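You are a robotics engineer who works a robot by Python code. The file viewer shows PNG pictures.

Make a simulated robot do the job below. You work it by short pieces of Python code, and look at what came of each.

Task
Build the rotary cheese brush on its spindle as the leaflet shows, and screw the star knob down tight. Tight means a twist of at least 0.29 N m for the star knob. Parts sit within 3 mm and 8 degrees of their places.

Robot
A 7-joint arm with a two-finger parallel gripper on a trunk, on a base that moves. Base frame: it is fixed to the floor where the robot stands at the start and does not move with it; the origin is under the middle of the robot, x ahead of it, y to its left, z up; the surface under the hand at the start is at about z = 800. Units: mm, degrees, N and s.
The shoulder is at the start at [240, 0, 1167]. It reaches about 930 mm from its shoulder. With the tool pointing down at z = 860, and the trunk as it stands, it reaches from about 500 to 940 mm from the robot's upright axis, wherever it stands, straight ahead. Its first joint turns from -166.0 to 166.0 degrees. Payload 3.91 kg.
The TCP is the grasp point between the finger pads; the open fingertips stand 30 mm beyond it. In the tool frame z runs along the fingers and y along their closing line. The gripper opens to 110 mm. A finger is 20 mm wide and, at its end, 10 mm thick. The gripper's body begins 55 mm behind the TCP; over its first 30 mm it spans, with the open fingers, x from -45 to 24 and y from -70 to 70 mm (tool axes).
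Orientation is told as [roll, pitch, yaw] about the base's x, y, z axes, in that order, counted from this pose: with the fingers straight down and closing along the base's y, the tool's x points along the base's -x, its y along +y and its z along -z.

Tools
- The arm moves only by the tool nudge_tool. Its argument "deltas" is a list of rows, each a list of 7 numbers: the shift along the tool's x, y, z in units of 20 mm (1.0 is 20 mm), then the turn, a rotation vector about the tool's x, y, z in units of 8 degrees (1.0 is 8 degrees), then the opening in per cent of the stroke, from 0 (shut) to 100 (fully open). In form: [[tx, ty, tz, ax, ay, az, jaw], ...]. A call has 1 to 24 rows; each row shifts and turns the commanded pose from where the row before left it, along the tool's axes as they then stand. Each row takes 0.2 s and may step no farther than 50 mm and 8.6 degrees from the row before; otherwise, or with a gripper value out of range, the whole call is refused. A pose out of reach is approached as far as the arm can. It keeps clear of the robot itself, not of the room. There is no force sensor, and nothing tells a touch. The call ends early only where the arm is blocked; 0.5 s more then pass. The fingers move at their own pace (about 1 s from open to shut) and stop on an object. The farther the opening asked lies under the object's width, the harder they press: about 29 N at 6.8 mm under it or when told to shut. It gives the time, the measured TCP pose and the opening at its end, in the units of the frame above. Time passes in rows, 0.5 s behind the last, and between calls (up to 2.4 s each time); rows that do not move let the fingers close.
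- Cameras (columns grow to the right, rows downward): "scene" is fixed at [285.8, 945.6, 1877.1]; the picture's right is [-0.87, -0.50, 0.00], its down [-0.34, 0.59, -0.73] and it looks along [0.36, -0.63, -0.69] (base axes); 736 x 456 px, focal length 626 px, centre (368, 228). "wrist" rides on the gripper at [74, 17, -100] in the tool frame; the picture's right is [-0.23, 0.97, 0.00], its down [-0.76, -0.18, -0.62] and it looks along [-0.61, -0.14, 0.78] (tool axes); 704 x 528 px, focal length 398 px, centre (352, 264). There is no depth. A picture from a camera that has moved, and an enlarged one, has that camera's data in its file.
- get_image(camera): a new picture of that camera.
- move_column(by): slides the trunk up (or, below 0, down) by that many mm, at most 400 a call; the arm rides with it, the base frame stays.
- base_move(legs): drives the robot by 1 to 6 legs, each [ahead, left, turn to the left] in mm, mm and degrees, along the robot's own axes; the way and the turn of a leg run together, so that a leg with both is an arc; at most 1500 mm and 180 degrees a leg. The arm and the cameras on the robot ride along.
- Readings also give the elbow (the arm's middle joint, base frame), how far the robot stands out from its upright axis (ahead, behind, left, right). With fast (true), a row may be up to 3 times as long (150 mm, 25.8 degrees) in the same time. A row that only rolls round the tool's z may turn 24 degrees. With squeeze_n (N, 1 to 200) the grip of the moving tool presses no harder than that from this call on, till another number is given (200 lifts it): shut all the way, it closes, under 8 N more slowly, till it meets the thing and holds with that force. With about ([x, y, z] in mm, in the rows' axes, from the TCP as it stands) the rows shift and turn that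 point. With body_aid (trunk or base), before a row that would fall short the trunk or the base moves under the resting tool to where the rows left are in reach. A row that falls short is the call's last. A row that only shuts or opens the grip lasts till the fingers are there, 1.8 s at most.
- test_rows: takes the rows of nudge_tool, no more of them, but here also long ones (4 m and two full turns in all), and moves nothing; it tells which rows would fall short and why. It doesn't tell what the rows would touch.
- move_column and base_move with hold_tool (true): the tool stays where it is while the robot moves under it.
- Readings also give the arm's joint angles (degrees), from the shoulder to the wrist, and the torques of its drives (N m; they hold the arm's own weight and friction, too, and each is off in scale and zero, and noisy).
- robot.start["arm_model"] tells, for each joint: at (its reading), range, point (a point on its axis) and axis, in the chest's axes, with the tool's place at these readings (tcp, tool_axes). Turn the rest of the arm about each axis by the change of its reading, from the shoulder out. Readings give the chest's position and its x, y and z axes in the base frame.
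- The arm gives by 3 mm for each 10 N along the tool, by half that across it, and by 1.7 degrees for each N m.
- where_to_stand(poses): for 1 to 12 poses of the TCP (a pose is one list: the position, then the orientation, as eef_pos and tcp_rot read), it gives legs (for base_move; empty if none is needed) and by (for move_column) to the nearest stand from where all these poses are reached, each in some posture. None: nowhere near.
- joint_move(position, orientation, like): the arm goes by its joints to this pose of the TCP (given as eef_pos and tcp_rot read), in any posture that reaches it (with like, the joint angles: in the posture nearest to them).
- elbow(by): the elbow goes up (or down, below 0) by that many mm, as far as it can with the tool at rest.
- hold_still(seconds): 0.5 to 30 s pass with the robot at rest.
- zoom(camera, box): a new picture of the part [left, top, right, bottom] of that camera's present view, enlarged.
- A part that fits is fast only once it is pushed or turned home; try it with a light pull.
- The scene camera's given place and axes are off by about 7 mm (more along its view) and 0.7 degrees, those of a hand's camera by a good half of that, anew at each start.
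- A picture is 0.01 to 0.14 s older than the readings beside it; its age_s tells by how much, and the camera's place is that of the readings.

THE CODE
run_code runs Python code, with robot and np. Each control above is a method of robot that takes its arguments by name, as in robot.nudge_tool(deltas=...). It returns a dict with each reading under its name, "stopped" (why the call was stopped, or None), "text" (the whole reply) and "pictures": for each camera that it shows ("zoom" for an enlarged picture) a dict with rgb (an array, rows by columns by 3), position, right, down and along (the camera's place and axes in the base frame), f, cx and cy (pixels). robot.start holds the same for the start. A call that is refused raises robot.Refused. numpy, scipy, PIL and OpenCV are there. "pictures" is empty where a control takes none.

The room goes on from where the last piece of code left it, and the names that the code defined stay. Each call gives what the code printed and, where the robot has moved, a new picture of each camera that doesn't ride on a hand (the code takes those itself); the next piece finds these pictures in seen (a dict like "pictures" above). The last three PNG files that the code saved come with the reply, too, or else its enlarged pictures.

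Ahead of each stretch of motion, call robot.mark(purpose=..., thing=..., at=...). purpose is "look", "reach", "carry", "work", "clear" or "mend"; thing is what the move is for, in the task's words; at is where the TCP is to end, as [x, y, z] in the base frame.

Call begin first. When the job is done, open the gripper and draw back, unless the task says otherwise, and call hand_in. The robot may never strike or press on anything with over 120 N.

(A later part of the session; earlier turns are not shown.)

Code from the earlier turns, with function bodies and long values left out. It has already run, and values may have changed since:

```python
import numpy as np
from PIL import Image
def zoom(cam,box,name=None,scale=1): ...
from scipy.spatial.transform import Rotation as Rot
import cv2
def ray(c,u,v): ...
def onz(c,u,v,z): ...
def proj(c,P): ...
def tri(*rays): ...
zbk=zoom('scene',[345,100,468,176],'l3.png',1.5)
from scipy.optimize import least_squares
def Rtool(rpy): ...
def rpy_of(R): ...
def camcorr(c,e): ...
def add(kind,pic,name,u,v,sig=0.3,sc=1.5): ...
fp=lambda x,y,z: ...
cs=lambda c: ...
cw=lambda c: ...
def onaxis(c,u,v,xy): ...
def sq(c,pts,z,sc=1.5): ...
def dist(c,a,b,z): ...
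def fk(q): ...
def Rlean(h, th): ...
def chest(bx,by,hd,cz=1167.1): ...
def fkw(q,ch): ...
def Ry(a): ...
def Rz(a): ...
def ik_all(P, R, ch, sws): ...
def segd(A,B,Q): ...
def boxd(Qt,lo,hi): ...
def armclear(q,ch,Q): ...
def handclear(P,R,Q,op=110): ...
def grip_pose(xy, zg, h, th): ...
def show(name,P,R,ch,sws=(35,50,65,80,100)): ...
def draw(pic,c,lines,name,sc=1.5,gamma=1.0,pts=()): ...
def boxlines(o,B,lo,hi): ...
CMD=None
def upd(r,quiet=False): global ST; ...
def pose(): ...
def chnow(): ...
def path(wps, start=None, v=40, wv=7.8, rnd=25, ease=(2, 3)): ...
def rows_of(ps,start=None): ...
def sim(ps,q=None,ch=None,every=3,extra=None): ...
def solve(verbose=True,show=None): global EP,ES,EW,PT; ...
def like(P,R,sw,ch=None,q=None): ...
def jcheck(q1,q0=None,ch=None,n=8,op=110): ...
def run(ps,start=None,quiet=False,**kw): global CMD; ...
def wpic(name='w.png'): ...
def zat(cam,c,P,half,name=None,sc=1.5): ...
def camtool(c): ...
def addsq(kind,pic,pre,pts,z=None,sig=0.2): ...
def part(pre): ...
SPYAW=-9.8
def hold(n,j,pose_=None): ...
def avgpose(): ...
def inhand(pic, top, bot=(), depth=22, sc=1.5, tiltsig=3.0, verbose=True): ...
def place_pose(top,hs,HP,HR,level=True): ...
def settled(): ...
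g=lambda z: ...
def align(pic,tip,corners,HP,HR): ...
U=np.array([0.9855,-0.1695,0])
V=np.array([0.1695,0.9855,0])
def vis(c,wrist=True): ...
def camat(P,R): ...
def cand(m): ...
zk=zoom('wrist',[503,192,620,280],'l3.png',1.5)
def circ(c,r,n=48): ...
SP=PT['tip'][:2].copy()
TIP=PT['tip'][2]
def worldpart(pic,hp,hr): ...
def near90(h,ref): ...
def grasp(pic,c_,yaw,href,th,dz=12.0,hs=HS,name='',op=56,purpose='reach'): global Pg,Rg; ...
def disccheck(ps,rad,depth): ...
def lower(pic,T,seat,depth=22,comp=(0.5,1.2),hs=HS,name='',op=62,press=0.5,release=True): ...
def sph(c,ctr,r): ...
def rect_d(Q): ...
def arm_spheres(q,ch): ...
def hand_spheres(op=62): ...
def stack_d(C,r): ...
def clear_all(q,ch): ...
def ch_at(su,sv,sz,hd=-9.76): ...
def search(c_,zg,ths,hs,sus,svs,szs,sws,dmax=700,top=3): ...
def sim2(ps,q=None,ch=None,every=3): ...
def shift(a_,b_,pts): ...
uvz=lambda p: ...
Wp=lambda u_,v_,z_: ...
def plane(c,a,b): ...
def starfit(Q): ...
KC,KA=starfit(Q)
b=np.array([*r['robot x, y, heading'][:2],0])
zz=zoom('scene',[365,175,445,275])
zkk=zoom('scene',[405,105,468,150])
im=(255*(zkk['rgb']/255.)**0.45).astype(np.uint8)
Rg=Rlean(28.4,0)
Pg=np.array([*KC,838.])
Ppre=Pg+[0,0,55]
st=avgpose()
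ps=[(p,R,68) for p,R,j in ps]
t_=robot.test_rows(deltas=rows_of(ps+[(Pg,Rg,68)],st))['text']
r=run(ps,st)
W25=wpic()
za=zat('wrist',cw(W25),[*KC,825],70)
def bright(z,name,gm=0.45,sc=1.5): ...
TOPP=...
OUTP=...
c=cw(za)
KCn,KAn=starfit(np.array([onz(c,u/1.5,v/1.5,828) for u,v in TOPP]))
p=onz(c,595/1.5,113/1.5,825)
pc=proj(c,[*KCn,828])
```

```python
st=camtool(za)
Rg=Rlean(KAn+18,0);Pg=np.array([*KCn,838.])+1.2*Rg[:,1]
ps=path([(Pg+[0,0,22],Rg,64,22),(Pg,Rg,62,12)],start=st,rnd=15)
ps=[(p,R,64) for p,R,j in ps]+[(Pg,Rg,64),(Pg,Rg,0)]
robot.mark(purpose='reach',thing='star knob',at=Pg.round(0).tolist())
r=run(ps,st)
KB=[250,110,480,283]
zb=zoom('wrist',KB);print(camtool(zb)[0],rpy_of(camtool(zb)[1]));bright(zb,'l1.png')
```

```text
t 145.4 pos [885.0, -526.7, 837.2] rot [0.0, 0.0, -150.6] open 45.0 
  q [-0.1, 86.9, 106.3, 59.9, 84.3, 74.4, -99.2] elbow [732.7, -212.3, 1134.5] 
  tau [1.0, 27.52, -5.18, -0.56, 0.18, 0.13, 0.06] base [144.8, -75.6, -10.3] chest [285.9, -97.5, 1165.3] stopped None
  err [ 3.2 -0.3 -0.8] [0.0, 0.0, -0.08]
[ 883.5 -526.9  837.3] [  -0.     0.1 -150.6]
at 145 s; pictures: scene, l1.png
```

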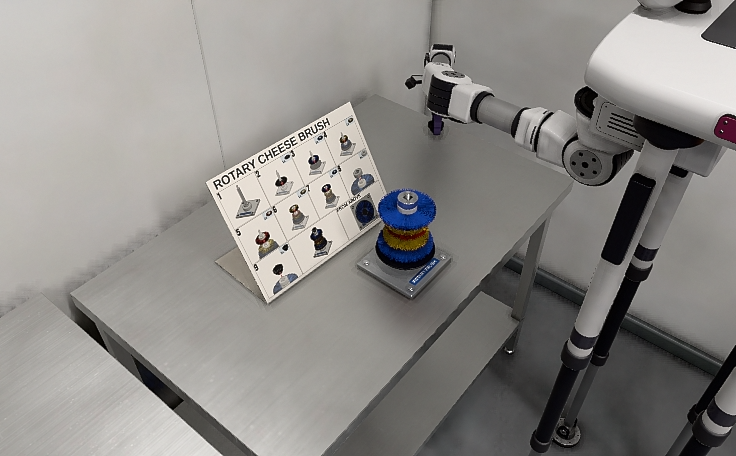

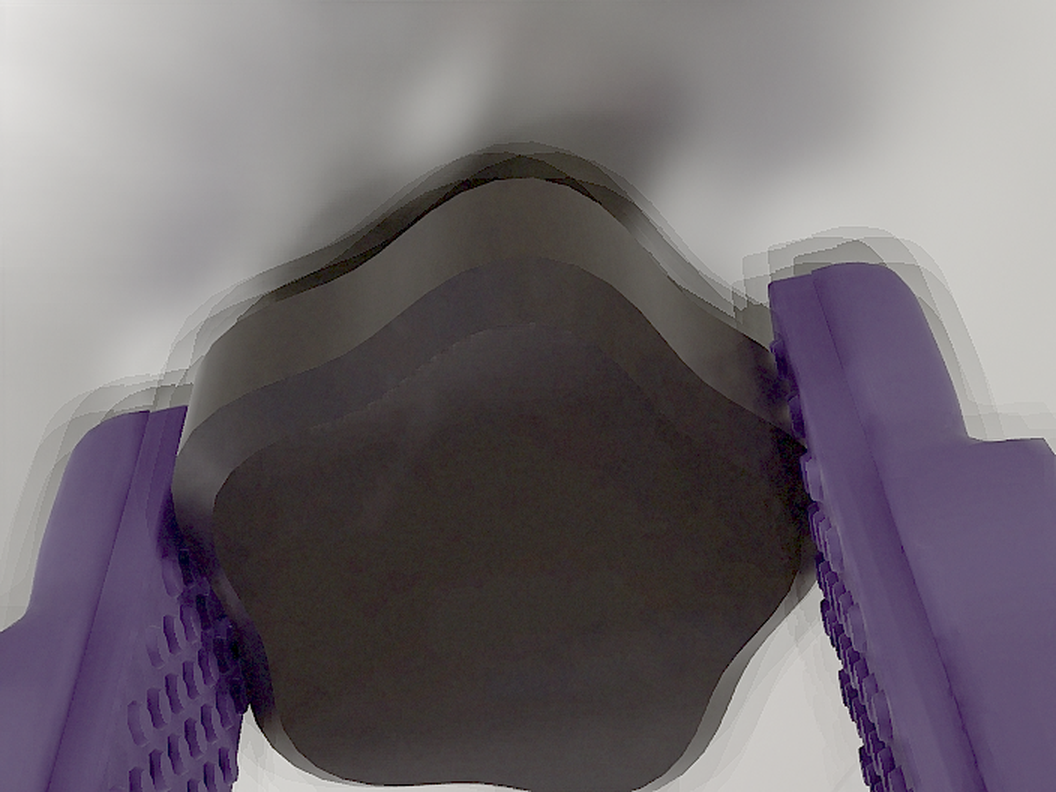

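```python
KB=[262,138,472,296]
def kpic(name='l1.png'):
    zs_=[zoom('wrist',KB) for _ in range(4)]
    z=dict(zs_[0]); z['rgb']=np.mean([a['rgb'].astype(float) for a in zs_],0)
    if name: bright(z,name)
    return z
zb=kpic()
from scipy.ndimage import map_coordinates, gaussian_filter
def kcont(x,a,which):
    rr=(20.12+1.75*np.cos(5*a)) if which==0 else (23.0+2.1*np.cos(5*a)); dz=(0,-3,-16.5)[which]
    R=Rot.from_rotvec([x[3],x[4],0]).as_matrix()@Rz(x[5])
    return x[:3]+np.stack([rr*np.cos(a),rr*np.sin(a),np.full_like(a,dz)],1)@R.T
def kfit(z,x0,tiltsig=0.3,name='l2.png',rng=(10,6,3,2)):
    c=cw(z); im=np.log(z['rgb'].mean(2)+6.); im=gaussian_filter(im,0.9); x=np.array(x0,float)
    purple=gaussian_filter(((z['rgb'][...,2]-z['rgb'][...,1])>0.25*z['rgb'][...,1]+4).astype(float),3)
    a=np.linspace(0,2*np.pi,150,endpoint=False)
    for rg in rng:
        M=[]
        for which in (0,1,2):
            X=kcont(x,a,which); p=proj(c,X); t=proj(c,kcont(x,a+1e-3,which))-p; t/=np.linalg.norm(t,axis=1)[:,None]; n=np.stack([-t[:,1],t[:,0]],1)
            tocam=c['position'][:2]-x[:2]; facing=((X[:,:2]-x[:2])@tocam)/np.linalg.norm(tocam)/23
            s_=np.arange(-rg,rg+.01,0.25)
            for i in range(len(a)):
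                if which==2 and facing[i]<0.75: continue
                if which<2 and facing[i]<-0.55 and which==0: continue
                if which==1 and facing[i]<-0.8: continue
                pp=p[i]+s_[:,None]*n[i]
                if pp.min()<3 or pp[:,0].max()>700 or pp[:,1].max()>524 or map_coordinates(purple,p[i][::-1,None],order=1)[0]>0.15: continue
                prof=np.mean([map_coordinates(im,(pp+k*t[i])[:,::-1].T,order=1) for k in (-2,0,2)],0); gr=np.abs(np.gradient(prof,0.25)); j=gr.argmax()
                if gr[j]>0.012 and 0<j<len(s_)-1: M.append((which,a[i],pp[j],n[i]))
        def f(x):
            r=[]
            for which in (0,1,2):
                m=[q for q in M if q[0]==which]
                if m: r.append(((proj(c,kcont(x,np.array([q[1] for q in m]),which))-np.array([q[2] for q in m]))*np.array([q[3] for q in m])).sum(1)*(1 if which<2 else 0.3))
            return np.r_[np.concatenate(r),np.degrees(x[3:5])/tiltsig]
        s=least_squares(f,x,loss='soft_l1',x_scale=[1,1,1,.01,.01,.01]);x=s.x
    Pt,Rt=camtool(z)
    with np.printoptions(precision=2): print('knob top',x[:3],'tilt',np.degrees(x[3:5]),'lobe',round(np.degrees(x[5]),1),'in tool',Rt.T@(x[:3]-Pt),'n',len(M),'med',round(float(np.median(np.abs(s.fun))),2))
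    aa=np.linspace(0,2*np.pi,120)
    if name: draw(dict(rgb=z['rgb']),c,[kcont(x,aa,0),kcont(x,aa,1)],name,gamma=0.45)
    return x
Pt,Rt=camtool(zb)
xk=kfit(zb,[*(Pt+Rt@[-2,-1.3,9.3]),0,0,np.radians(KAn)],rng=(14,10,6,3,2,2))
```

```text
knob top [ 883.   -525.83  829.48] tilt [0.16 0.04] lobe 12.3 in tool [ 0.02 -1.16  7.82] n 94 med 0.67
at 145 s; pictures: l1.png, l2.png
```

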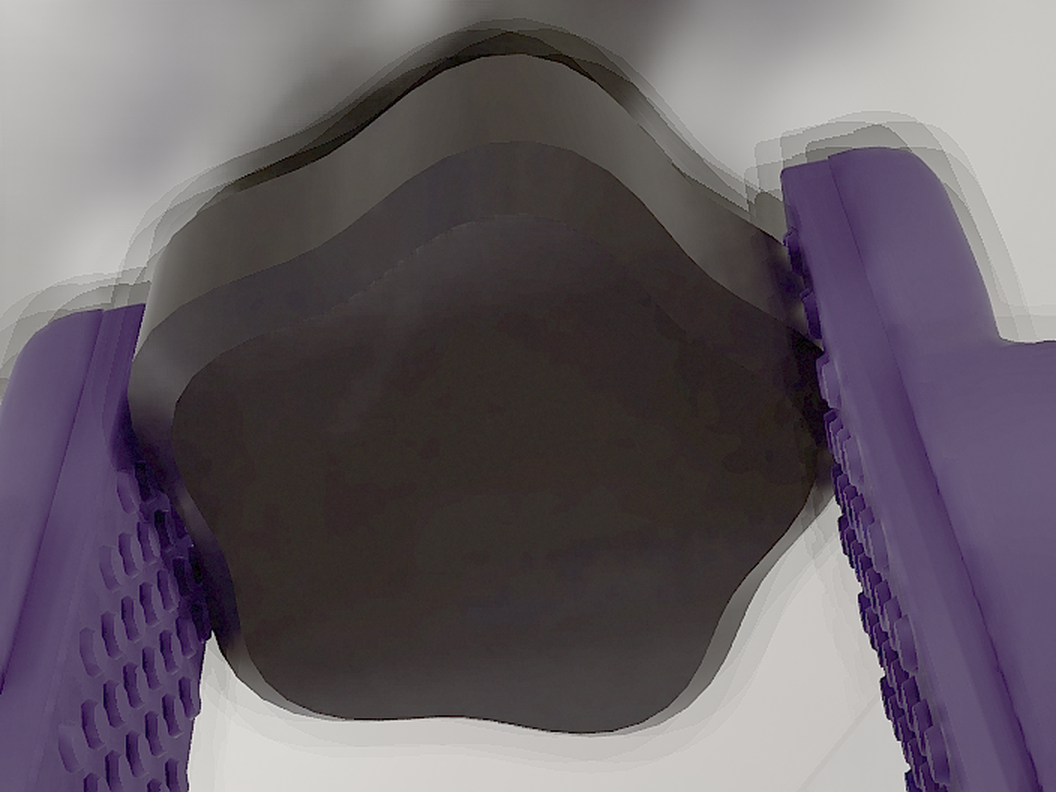

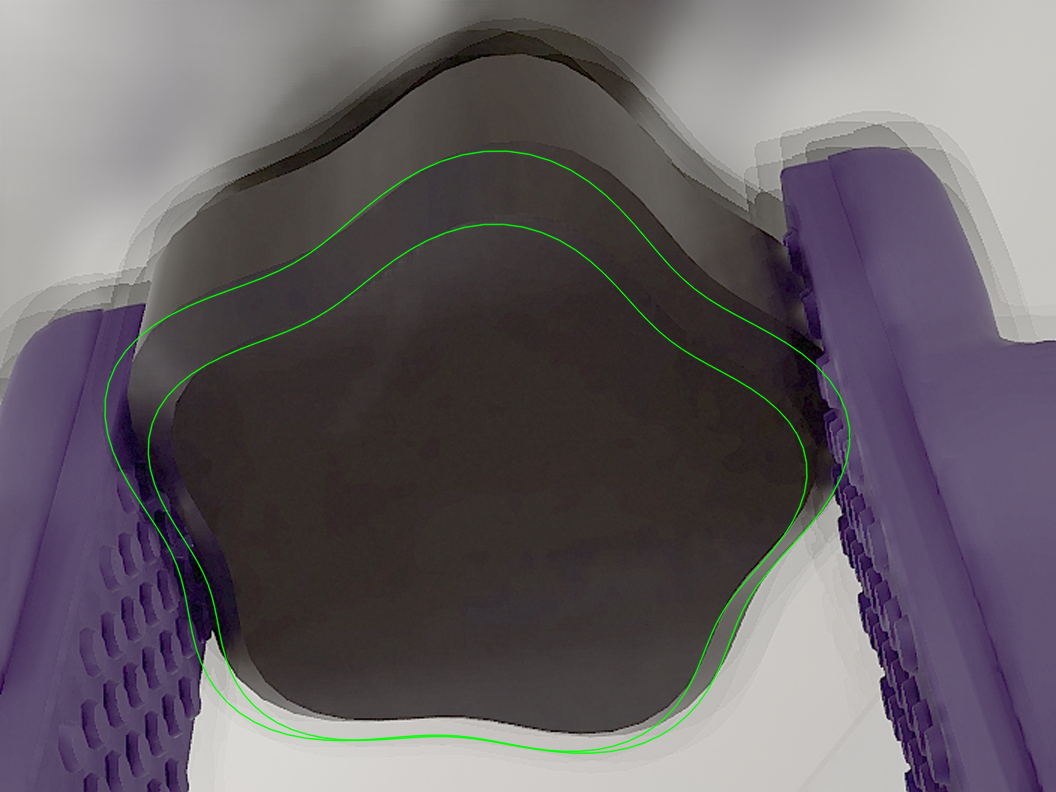

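```python
def kman(z,TP,OP,x0,tiltsig=0.3,name='l2.png'):
    c=cw(z)
    def f(x):
        R=Rot.from_rotvec([x[3],x[4],0]).as_matrix()@Rz(x[5]); r=[]
        for pp,dz,r0,am in ((TP,0,20.12,1.75),(OP,-3,23.0,2.1)):
            for u,v in pp:
                p,d=ray(c,u/1.5,v/1.5); p=R.T@(p-x[:3]); d=R.T@d; q=p+d*(dz-p[2])/d[2]
                r.append((np.hypot(q[0],q[1])-r0-am*np.cos(5*np.arctan2(q[1],q[0])))/0.15)
        return np.r_[r,np.degrees(x[3:5])/tiltsig]
    s=least_squares(f,x0,loss='soft_l1',x_scale=[1,1,1,.01,.01,.01]);x=s.x;Pt,Rt=camtool(z)
    with np.printoptions(precision=2): print('knob top',x[:3],'tilt',np.degrees(x[3:5]),'lobe',round(np.degrees(x[5]),1),'in tool',Rt.T@(x[:3]-Pt),'rms mm',round(float(s.fun.std()*0.15),2))
    aa=np.linspace(0,2*np.pi,120)
    if name: draw(dict(rgb=z['rgb']),c,[kcont(x,aa,0),kcont(x,aa,1)],name,gamma=0.45)
    return x
TP=[(520,214),(440,238),(360,295),(270,337),(200,372),(174,420),(185,490),(220,560),(240,640),(280,697),(350,718),(450,716),(580,732),(660,722),(700,672),(725,600),(790,530),(815,470)]
OP=[(520,142),(440,165),(350,228),(250,275),(170,315),(129,385),(135,440),(260,697),(700,700),(735,640),(760,580),(620,180),(690,262),(780,322)]
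xk=kman(zb,TP,OP,xk,tiltsig=3,name=None)
xk=kman(zb,TP,OP,xk,tiltsig=0.1)
```

```text
knob top [ 883.06 -526.95  827.45] tilt [ 0.58 -0.78] lobe 11.5 in tool [-0.48 -0.15  9.85] rms mm 0.21
knob top [ 882.77 -527.01  827.01] tilt [ 0.02 -0.04] lobe 11.6 in tool [-0.76 -0.24 10.29] rms mm 0.21
at 145 s; pictures: l2.png
```

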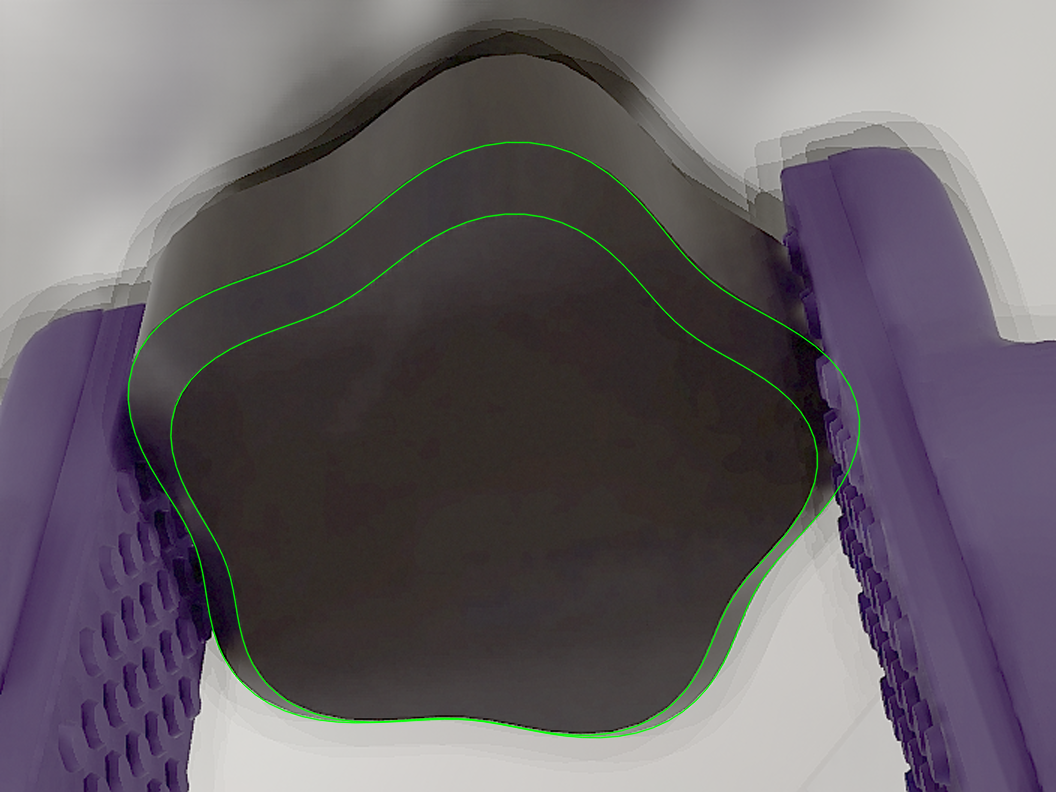

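```python
KP=np.array([-0.7,-0.2,10.1]);KH=29.5
def kpose(xy,zbot,h):
    R=Rlean(h,0); return np.array([xy[0],xy[1],zbot+KH])-R@KP,R
Pa,Ra=kpose(SP,TIP+6,122)
st=avgpose()
ps=path([(st[0]+[-3,5,35],Rlean(32,0),0,20),((790,-270,1040),Rlean(75,0),0),(Pa+[18,-90,16],Rlean(112,0),0),(Pa+[0,0,12],Ra,0,25),(Pa,Ra,0,10)],start=st,v=36,wv=7)
ps=[(p,R,0) for p,R,j in ps]
print(len(ps));qq=sim2(ps,every=3)
t_=robot.test_rows(deltas=rows_of(ps,st))['text'];print(t_)
```

```text
23
2 [ 877. -509.  879.] [  -5.   91.  105.   68.   83.   76. -107.] dq 5 el [ 740. -184. 1164.] arm-leaf,hand-leaf,table,stack [162. 284. 244. 127.] 
5 [ 847. -427.  936.] [ -20.   99.  103.   90.   81.   77. -127.] dq 7 el [ 742.  -88. 1214.] arm-leaf,hand-leaf,table,stack [173. 183. 301. 135.] 
8 [ 816. -342.  992.] [ -35.  106.   98.  106.   76.   78. -142.] dq 5 el [ 714.   -1. 1261.] arm-leaf,hand-leaf,table,stack [208. 123. 339. 167.] 
11 [ 786. -255. 1042.] [ -52.  112.   91.  118.   70.   79. -152.] dq 6 el [ 657.   79. 1302.] arm-leaf,hand-leaf,table,stack [222. 129. 382. 221.] 
14 [ 757. -155. 1063.] [ -71.  115.   85.  126.   66.   79. -162.] dq 7 el [ 572.  151. 1323.] arm-leaf,hand-leaf,table,stack [249. 127. 428. 242.] 
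17 [ 732.  -63. 1077.] [ -89.  116.   81.  130.   64.   80. -165.] dq 5 el [ 480.  193. 1328.] arm-leaf,hand-leaf,table,stack [294. 179. 442. 232.] 
20 [ 718.    4. 1071.] [ -99.  114.   81.  129.   66.   81. -162.] dq 3 el [ 424.  210. 1318.] arm-leaf,hand-leaf,table,stack [315. 205. 436. 220.] 
22 [ 717.    9. 1062.] [-100.  114.   83.  130.   67.   80. -162.] dq 0 el [ 422.  212. 1314.] arm-leaf,hand-leaf,table,stack [311. 202. 427. 211.] 
worst [160. 117. 209. 123.]
every row is in reach
at 145 s; pictures: scene
```

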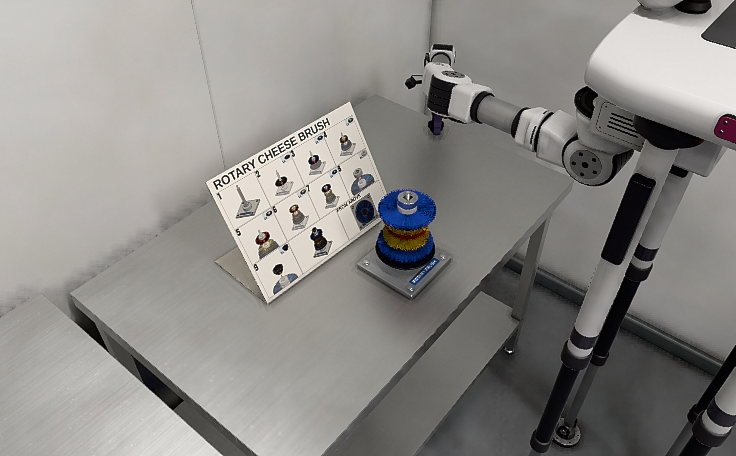

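```python
HK=117
Pa,Ra=kpose(SP,TIP+6,HK)
ps=path([(st[0]+[-3,5,35],Rlean(32,0),0,20),((790,-270,1040),Rlean(70,0),0),(Pa+[18,-90,16],Rlean(102,0),0),(Pa+[0,0,12],Ra,0,25),(Pa,Ra,0,10)],start=st,v=36,wv=7)
ps=[(p,R,0) for p,R,j in ps]
robot.mark(purpose='carry',thing='star knob',at=(Pa-[0,0,9]).round(0).tolist())
r=run(ps,st);print(r['text'].split('joints allow')[-1][:80])
zc=zoom('wrist',[215,50,520,296]);print(camtool(zc)[0],rpy_of(camtool(zc)[1]))
draw(zc,cw(zc),[circ([*SP,1001.3],22),circ([*SP,986.3],22)],'l1.png',gamma=0.6)
SB=[385,165,435,215]
zz=zoom('scene',SB);bright(zz,'l2.png',0.55)
zb2=kpic('l3.png')
```

```text
t 150.3 pos [718.1, 8.4, 1059.9] rot [-0.4, 0.2, -62.8] open 45.0 
  q [-98.6, 108.5, 80.8, 129.1, 69.6, 85.5, -158.6] elbow [429.4, 223.0, 1281.1] 
  tau [0.3, 15.37, -5.35, -1.89, 0.19, 0.07, 0.09] base [144.8, -75.6, -10.3] chest [285.1, -98.3, 1162.8] stopped None
  err [ 0.8 -0.7 -1.8] [-0.0, 0.45, 0.2]
 a turn about the tool's z of: [330.0, -10.0]
trunk travel left (down, up): [-68
[ 719.3    8.8 1060.3] [ -0.4   0.2 -62.9]
at 150 s; pictures: scene, l1.png, l2.png, l3.png
```

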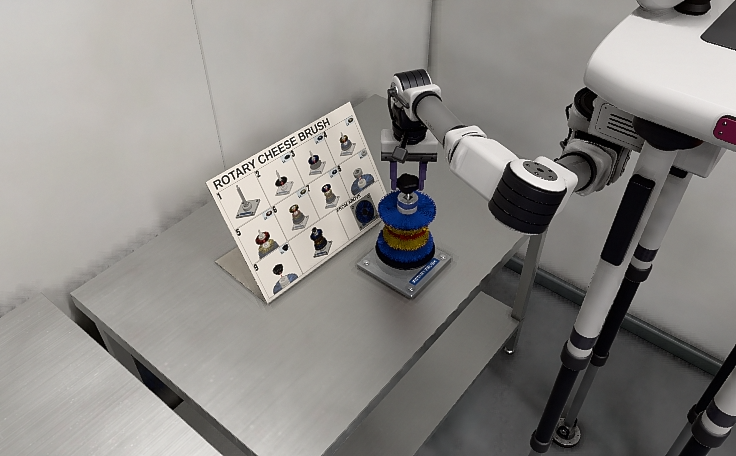

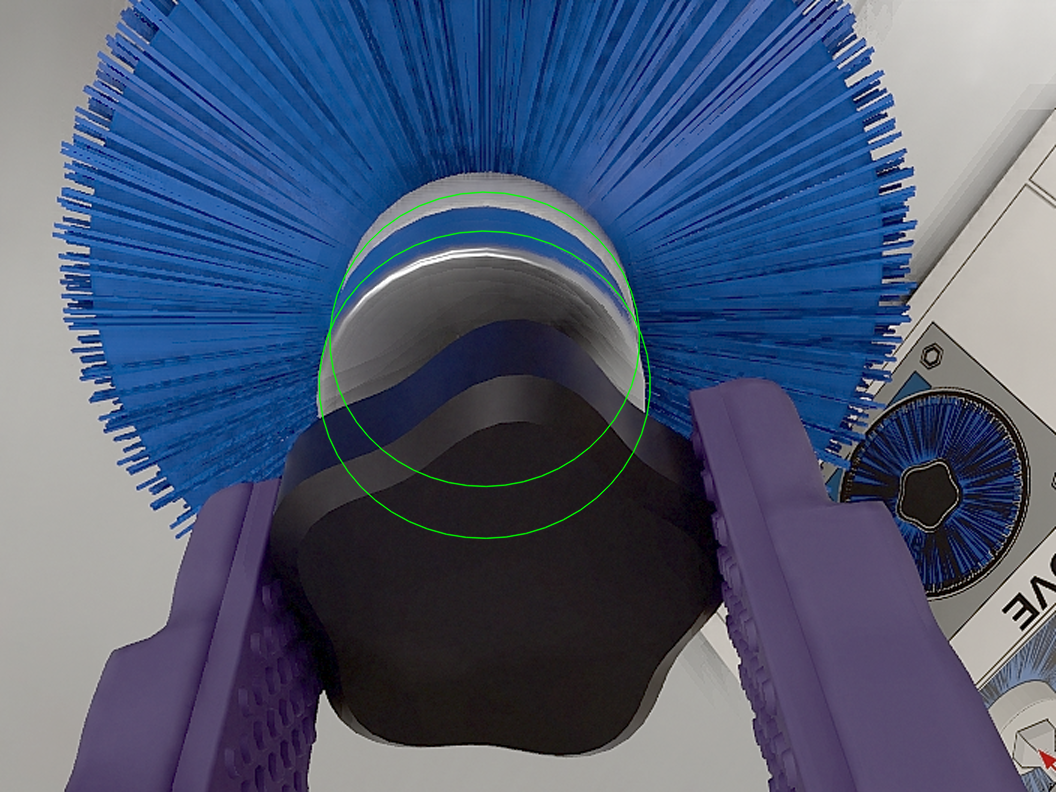

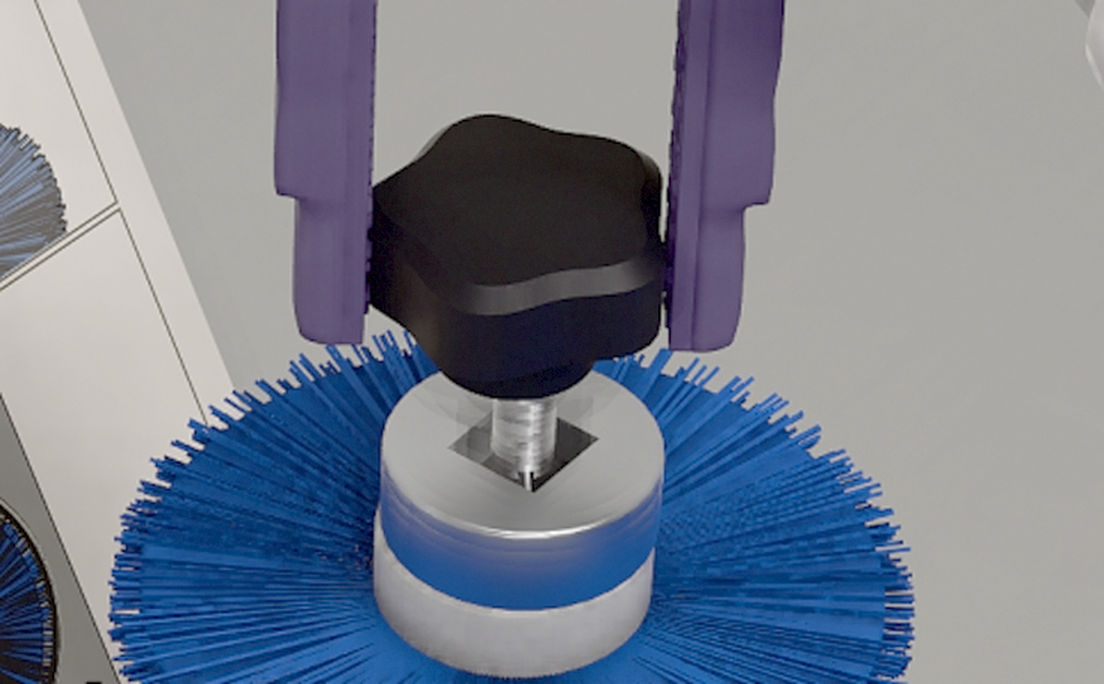

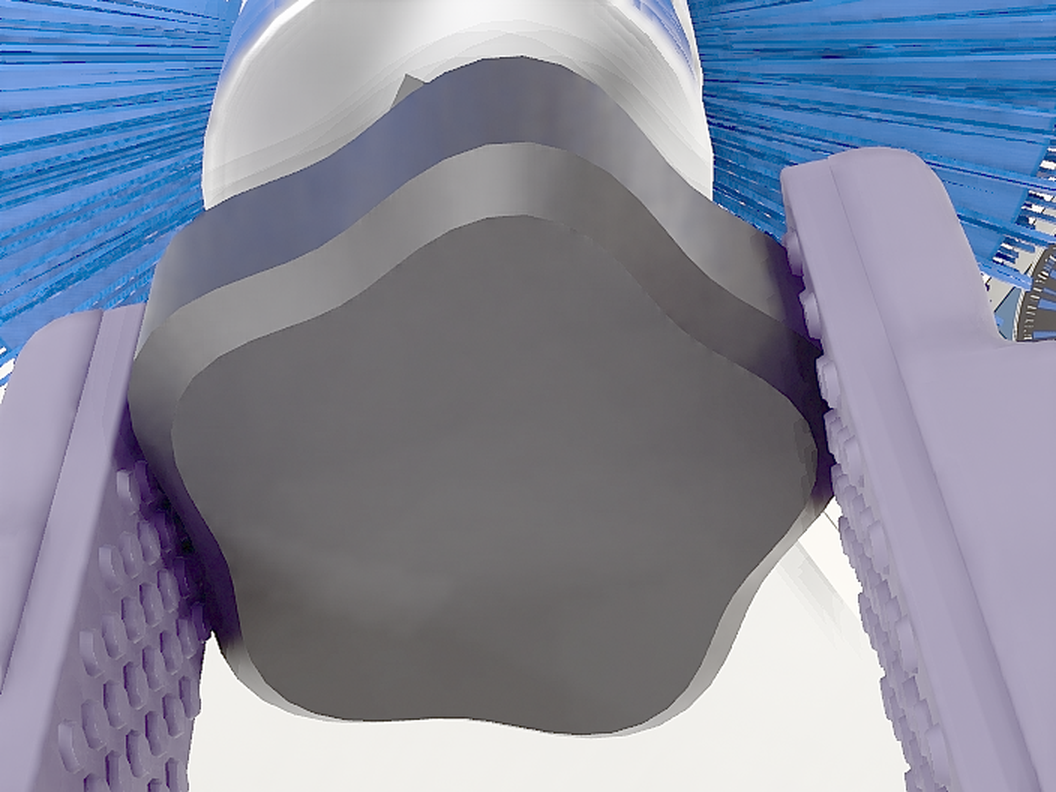

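```python
def circfit(c,pts,z,r=None):
    Q=np.array([onz(c,u/1.5,v/1.5,z) for u,v in pts])[:,:2]
    s=least_squares(lambda x:np.hypot(*(Q-x[:2]).T)-(x[2] if r is None else r)+(0 if r is None else 0*x[2]),[*SP,22.]); return s.x,s.fun.std()
c=cw(zc);Pt,Rt=camtool(zc);K_w=Pt+Rt@KP
RB=[(345,288),(370,252),(420,218),(485,206),(550,218),(600,252),(628,292)]   # ring bottom edge
RT=[(318,395),(332,335),(365,290),(420,257),(485,247),(545,257),(600,290),(635,335),(648,385)]
for z_ in (984,986.3,988):
    x,e=circfit(c,RB,z_);x2,e2=circfit(c,RB,z_,22);print('ring bottom',z_,x.round(2).tolist(),round(e,2),x2[:2].round(2).tolist(),'knob-ring',(K_w[:2]-x2[:2]).round(2).tolist())
x,e=circfit(c,RT,1000.5,22);print('ring top',x[:2],e,'knob-ring',K_w[:2]-x[:2])
print('hole corner',onz(cw(zb2),408/1.5,73/1.5,1001.3)[:2]-(Rz(np.radians(SPYAW))@[8.5,8.5,0])[:2],onz(cw(zb2),408/1.5,73/1.5,1001.3)[:2]-(Rz(np.radians(SPYAW))@[-8.5,8.5,0])[:2])
print('knob (wrist)',K_w)
c=cs(zz)
rc=onz(c,522.5/1.5,442/1.5,1001.3);print('ring (scene)',rc)
TPs=[(490,115),(440,135),(410,170),(400,225),(440,270),(470,285),(540,275),(610,262),(645,245),(640,160),(600,140),(540,127)]
Q=np.array([onz(c,u/1.5,v/1.5,K_w[2]) for u,v in TPs]);kc,ka=starfit(Q);print('scene knob-ring at wrist z',kc-rc[:2], 'ray dir',ray(c,*proj(c,K_w))[1].round(3).tolist())
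Q=np.array([onz(c,u/1.5,v/1.5,K_w[2]-KH) for u,v in [(443,376),(470,391),(520,399),(565,390),(592,370)]])[:,:2]
s=least_squares(lambda x:np.hypot(*(Q-x[:2]).T)-x[2],[*SP,13.]);print('boss',s.x[:2]-rc[:2],s.x[2])
```

```text
ring bottom 984 [718.22, 5.36, 22.72] 0.07 [718.01, 6.23] knob-ring [1.33, 1.82]
ring bottom 986.3 [717.96, 6.37, 22.42] 0.07 [717.84, 6.87] knob-ring [1.5, 1.18]
ring bottom 988 [717.77, 7.11, 22.2] 0.06 [717.71, 7.35] knob-ring [1.62, 0.71]
ring top [717.7   6.4] 0.15048903484194778 knob-ring [1.7 1.7]
hole corner [700.8   9.3] [717.6   6.4]
knob (wrist) [ 719.3    8.1 1050.2]
ring (scene) [ 717.8    6.8 1001.3]
centre [719.75, 9.03] r 19.6 amp 2.01 lobe at 27.6 rms 0.57
scene knob-ring at wrist z [1.9 2.3] ray dir [0.33, -0.708, -0.624]
boss [2.5 0.3] 13.762601970323844
at 150 s; pictures: none, as the robot has not moved
```

```python
st=camtool(zc);AX=np.array([717.55,6.55])
ps=[(*kpose(AX,TIP+d,HK),0) for d in (4,2.5,0.8,-0.8,-2.4,-4,-4)]
robot.mark(purpose='carry',thing='star knob',at=ps[-1][0].round(0).tolist())
r=run(ps,st)
zz2=zoom('scene',SB);bright(zz2,'l2.png',0.55)
zc2=zoom('wrist',[215,50,520,296]);print(camtool(zc2)[0],rpy_of(camtool(zc2)[1]));bright(zc2,'l1.png',0.6)
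def track(a_,b_,box,srch=60):
    x0,y0,x1,y1=[int(t/1.5) for t in box];f_=lambda z:np.log(z['rgb'].mean(2)+10).astype(np.float32)
    A_=f_(a_)[y0:y1,x0:x1];X0,Y0=max(0,x0-srch),max(0,y0-srch);B_=f_(b_)[Y0:y1+srch,X0:x1+srch]
    m=cv2.matchTemplate(cv2.resize(B_,None,fx=3,fy=3),cv2.resize(A_,None,fx=3,fy=3),cv2.TM_CCOEFF_NORMED);_,v,_,l=cv2.minMaxLoc(m)
    return np.array([l[0]/3+X0-x0,l[1]/3+Y0-y0]),round(v,3)
d,v=track(zz,zz2,(400,100,640,330));pxz=np.diff(proj(cs(zz),[[*SP,1045],[*SP,1044]]),axis=0)[0];print(d,v,pxz,'down mm',d[1]/pxz[1])
print('finger',track(zz,zz2,(250,150,370,330)))
```

```text
t 151.8 pos [717.8, 7.8, 1053.4] rot [0.0, 0.1, -62.9] open 45.0 
  q [-98.7, 108.3, 81.5, 130.1, 70.8, 84.6, -159.3] elbow [427.8, 225.1, 1280.8] 
  tau [0.62, 14.65, -5.33, -1.72, 0.26, 0.06, 0.0] base [144.8, -75.6, -10.3] chest [285.1, -98.3, 1162.8] stopped None
  err [0.4 0.5 1.7] [0.09, 0.05, 0.1]
[ 717.     6.4 1054.8] [  0.1   0.3 -62.9]
[ 7.7 23. ] 0.996 [-0.2  3.4] down mm 6.74227478742334
finger (array([ 8.3, 21.3]), 0.981)
at 152 s; pictures: scene, l2.png, l1.png
```

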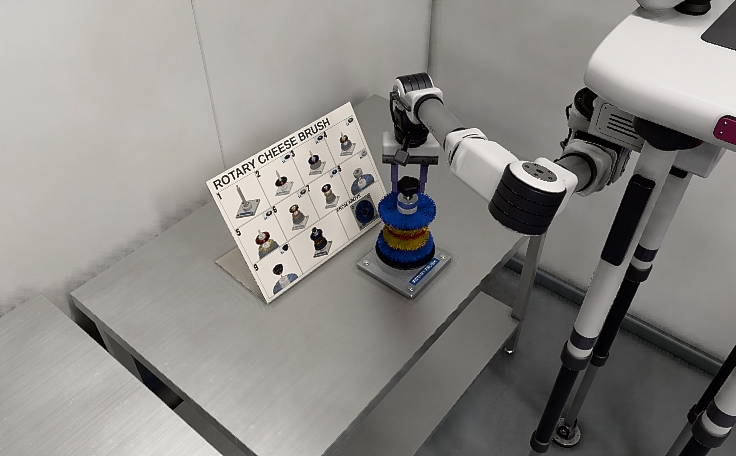

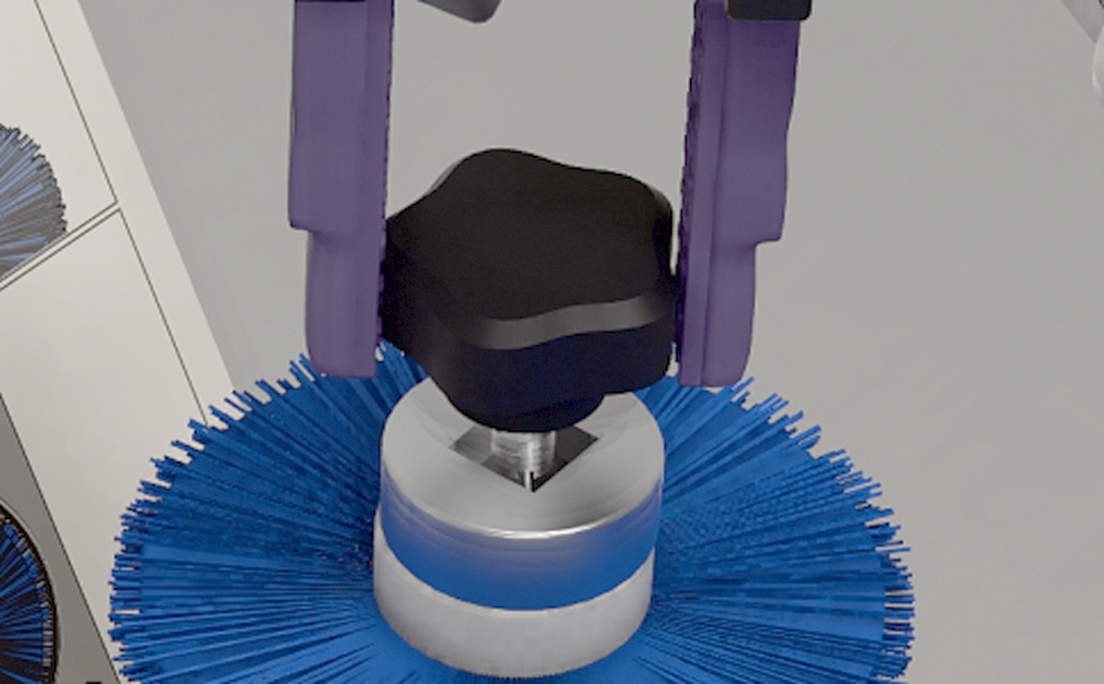

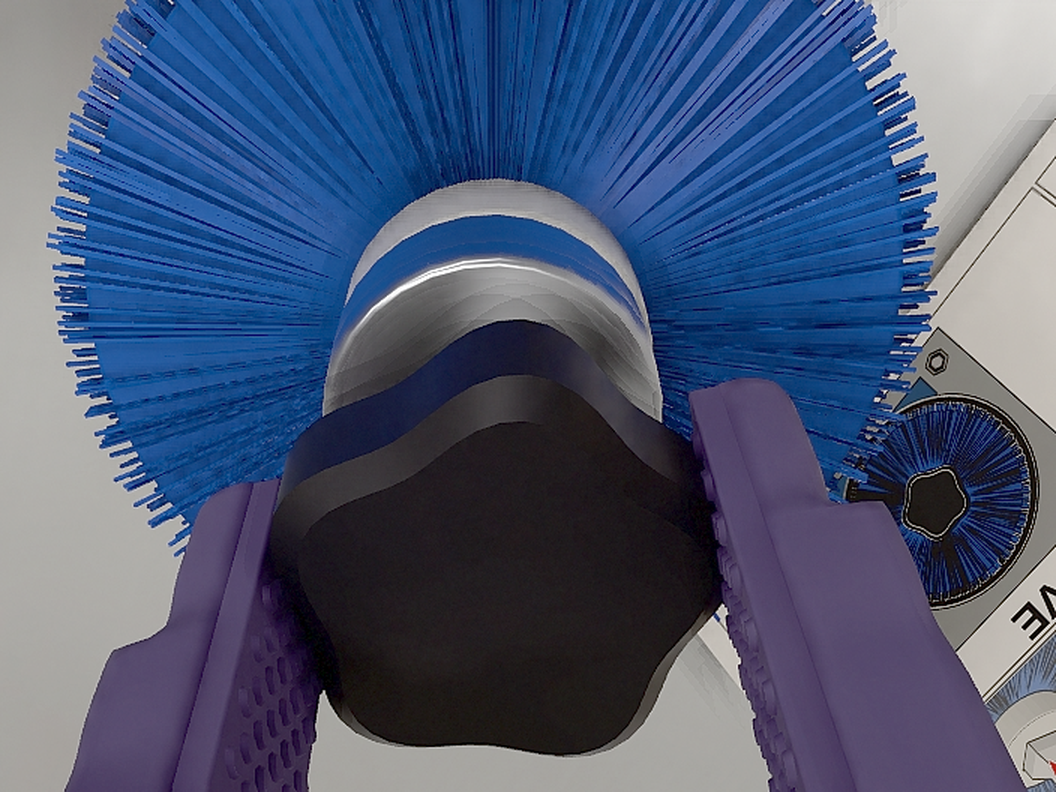

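```python
robot.mark(purpose='work',thing='star knob',at=[717,7,1049])
st=CMD
ps=[(*kpose(AX,TIP+d,HK),0) for d in (-5.5,-7,-7)]
r=run(ps,st)
zz3=zoom('scene',SB);bright(zz3,'l2.png',0.55)
d,v=track(zz,zz3,(400,100,640,330));print(d,v,'down mm',d[1]/pxz[1]);print('finger',track(zz,zz3,(250,150,370,330)))
zb3=kpic('l1.png');print(camtool(zb3)[0])
```

```text
t 152.7 pos [714.2, 8.4, 1050.0] rot [0.1, 0.0, -62.9] open 45.0 
  q [-98.9, 108.1, 81.9, 130.5, 71.2, 84.3, -159.3] elbow [427.4, 221.8, 1280.5] 
  tau [0.17, 14.77, -4.95, -1.78, 0.16, 0.62, 0.03] base [144.8, -75.6, -10.3] chest [285.2, -98.4, 1162.8] stopped None
  err [-3.2  1.1  1.3] [0.05, -0.09, 0.1]
[10.3 35.3] 0.994 down mm 10.357697499519912
finger (array([11.7, 33.7]), 0.935)
[ 717.4    6.5 1049.9]
at 153 s; pictures: scene, l2.png, l1.png
```

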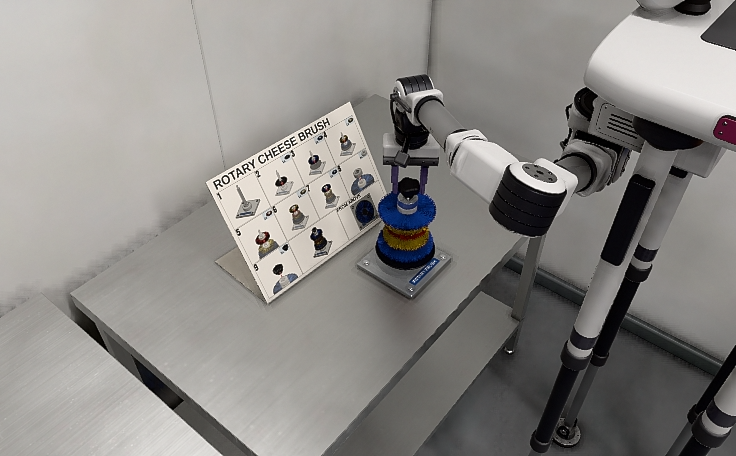

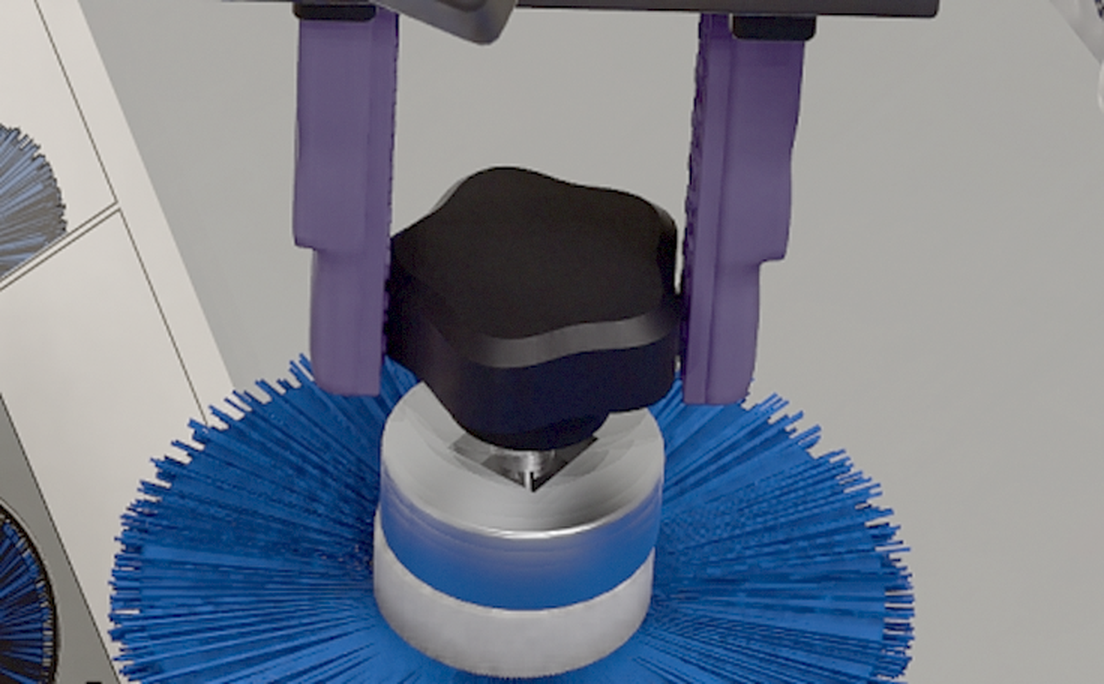

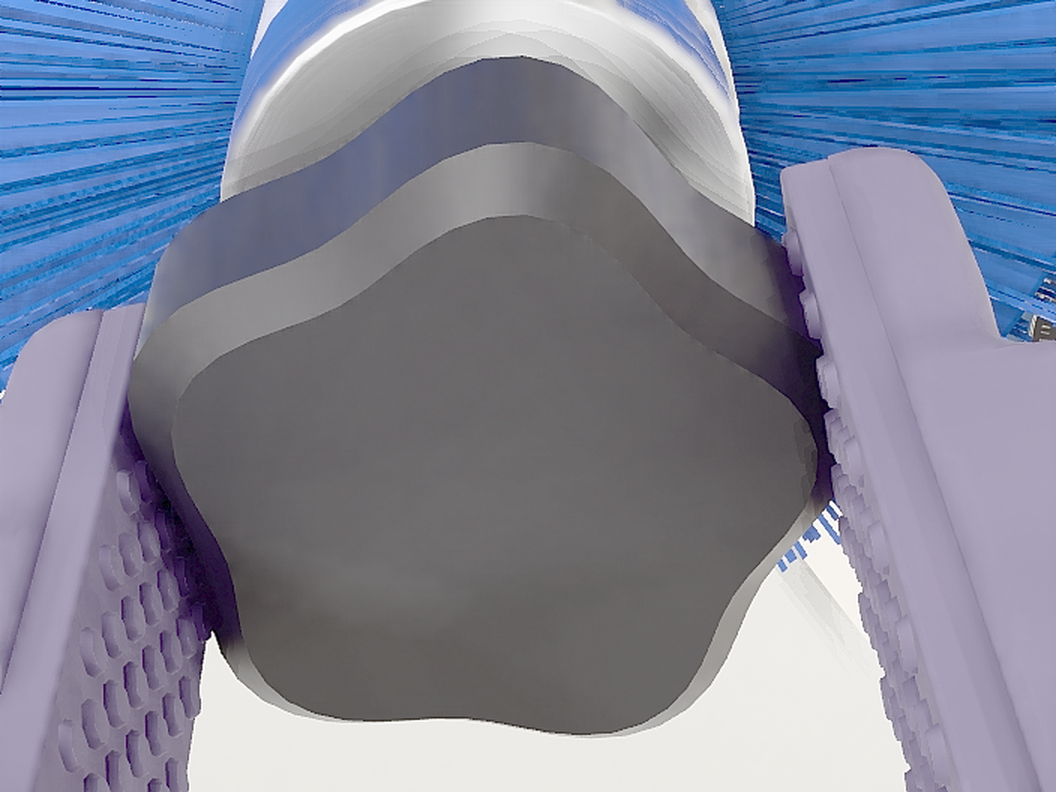

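```python
st=CMD
ps=[(*kpose(AX,TIP+d,HK),0) for d in (-9,-11,-11)]
r=run(ps,st)
zz4=zoom('scene',SB);bright(zz4,'l2.png',0.55)
d,v=track(zz,zz4,(400,100,640,330));print(d,v,'down mm',d[1]/pxz[1]);print('finger',track(zz,zz4,(250,150,370,330)))
zb4=kpic('l1.png');print(camtool(zb4)[0])
```

```text
t 153.4 pos [716.8, 7.5, 1047.6] rot [0.2, 0.0, -62.9] open 45.0 
  q [-98.8, 108.0, 82.3, 130.5, 71.6, 84.0, -159.4] elbow [426.6, 223.9, 1278.6] 
  tau [1.34, 14.33, -3.78, -1.29, 0.18, 0.31, -0.02] base [144.8, -75.6, -10.3] chest [284.9, -98.3, 1162.9] stopped None
  err [-0.6  0.2  2.9] [0.09, -0.18, 0.1]
[ 8.  42.7] 0.995 down mm 12.507408301307066
finger (array([ 9.3, 37.7]), 0.898)
[ 717.3    6.5 1047.9]
at 153 s; pictures: scene, l2.png, l1.png
```

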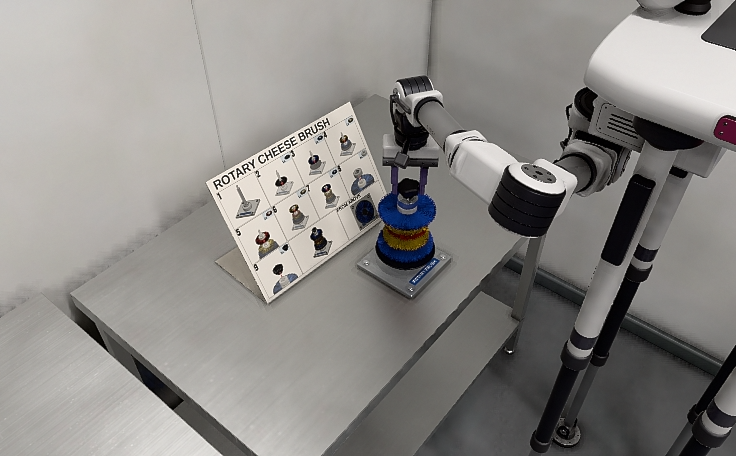

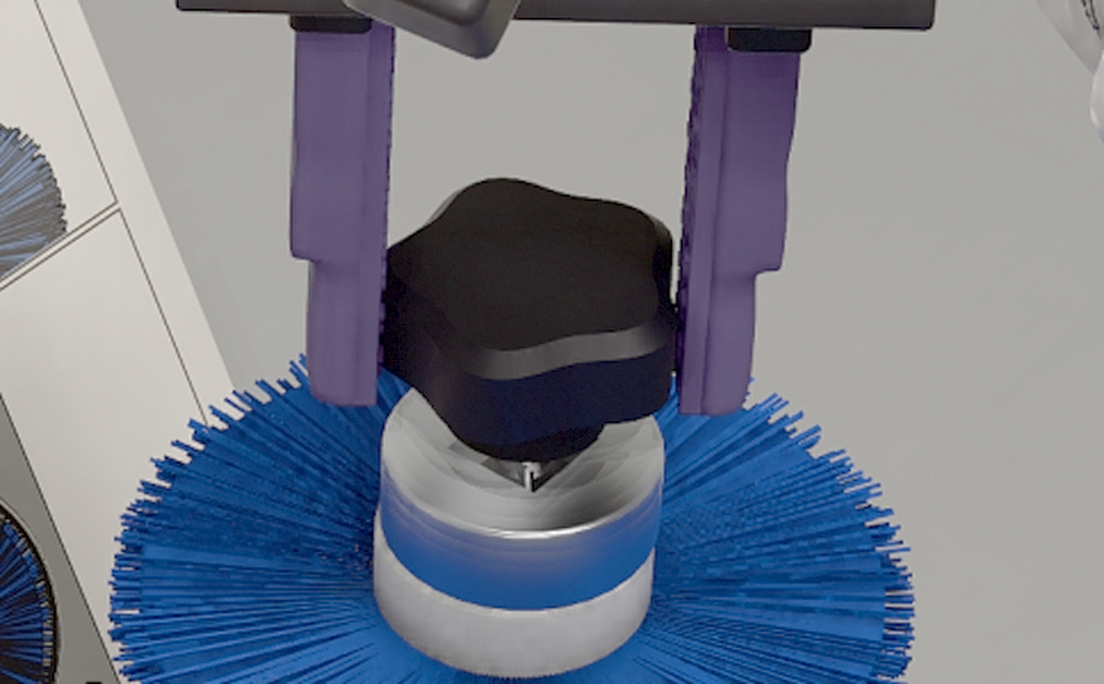

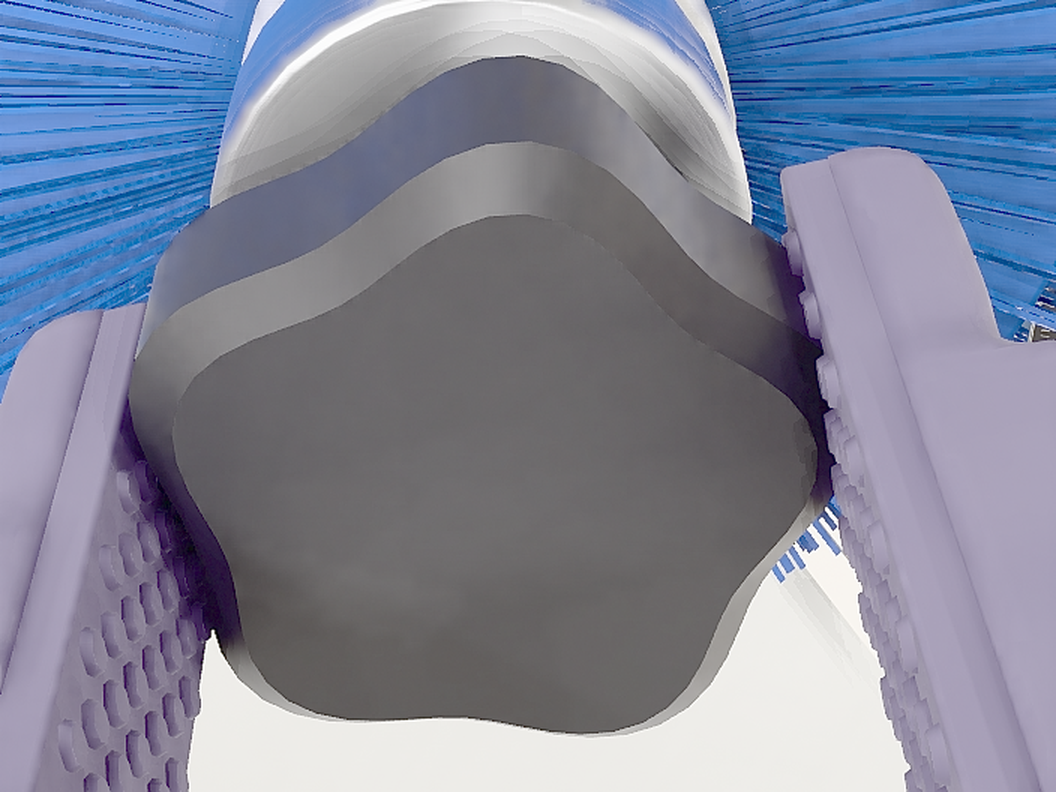

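```python
robot.mark(purpose='work',thing='star knob',at=[717,7,1046])
def roll(degs,dz=0.0,jaw=0,about=(-0.5,-0.15,0),pre=(),post=()):
    rows=[list(p) for p in pre]+[[0,0,dz/20/len(degs),0,0,d/8,jaw] for d in degs]+[list(p) for p in post]
    try: r=robot.nudge_tool(deltas=rows,about=list(about)) if about else robot.nudge_tool(deltas=rows)
    except robot.Refused as e:
        print('refused:',e); return None
    return upd(r)
r=roll([12,24,24,24,24,24,12])
def ktop(z,zguess,name='l2.png'):
    bright(z,name,0.55)
if r:
    print(r['text'].split('joints allow')[-1][:50])
    zz5=zoom('scene',SB);bright(zz5,'l2.png',0.55)
    zb5=kpic('l1.png');print(camtool(zb5)[0])
```

```text
t 155.2 pos [715.6, 8.5, 1047.3] rot [0.0, 0.1, 153.4] open 45.0 
  q [-96.1, 93.5, 76.0, 130.5, 78.1, 98.2, -19.3] elbow [444.7, 236.6, 1191.6] 
  tau [1.59, 14.71, -4.7, -0.32, 0.19, -0.05, 0.05] base [144.8, -75.6, -10.3] chest [284.9, -98.2, 1162.3] stopped None
 a turn about the tool's z of: [190.0, -150.0]
tru
[ 716.     9.6 1047.3]
at 155 s; pictures: scene, l2.png, l1.png
```

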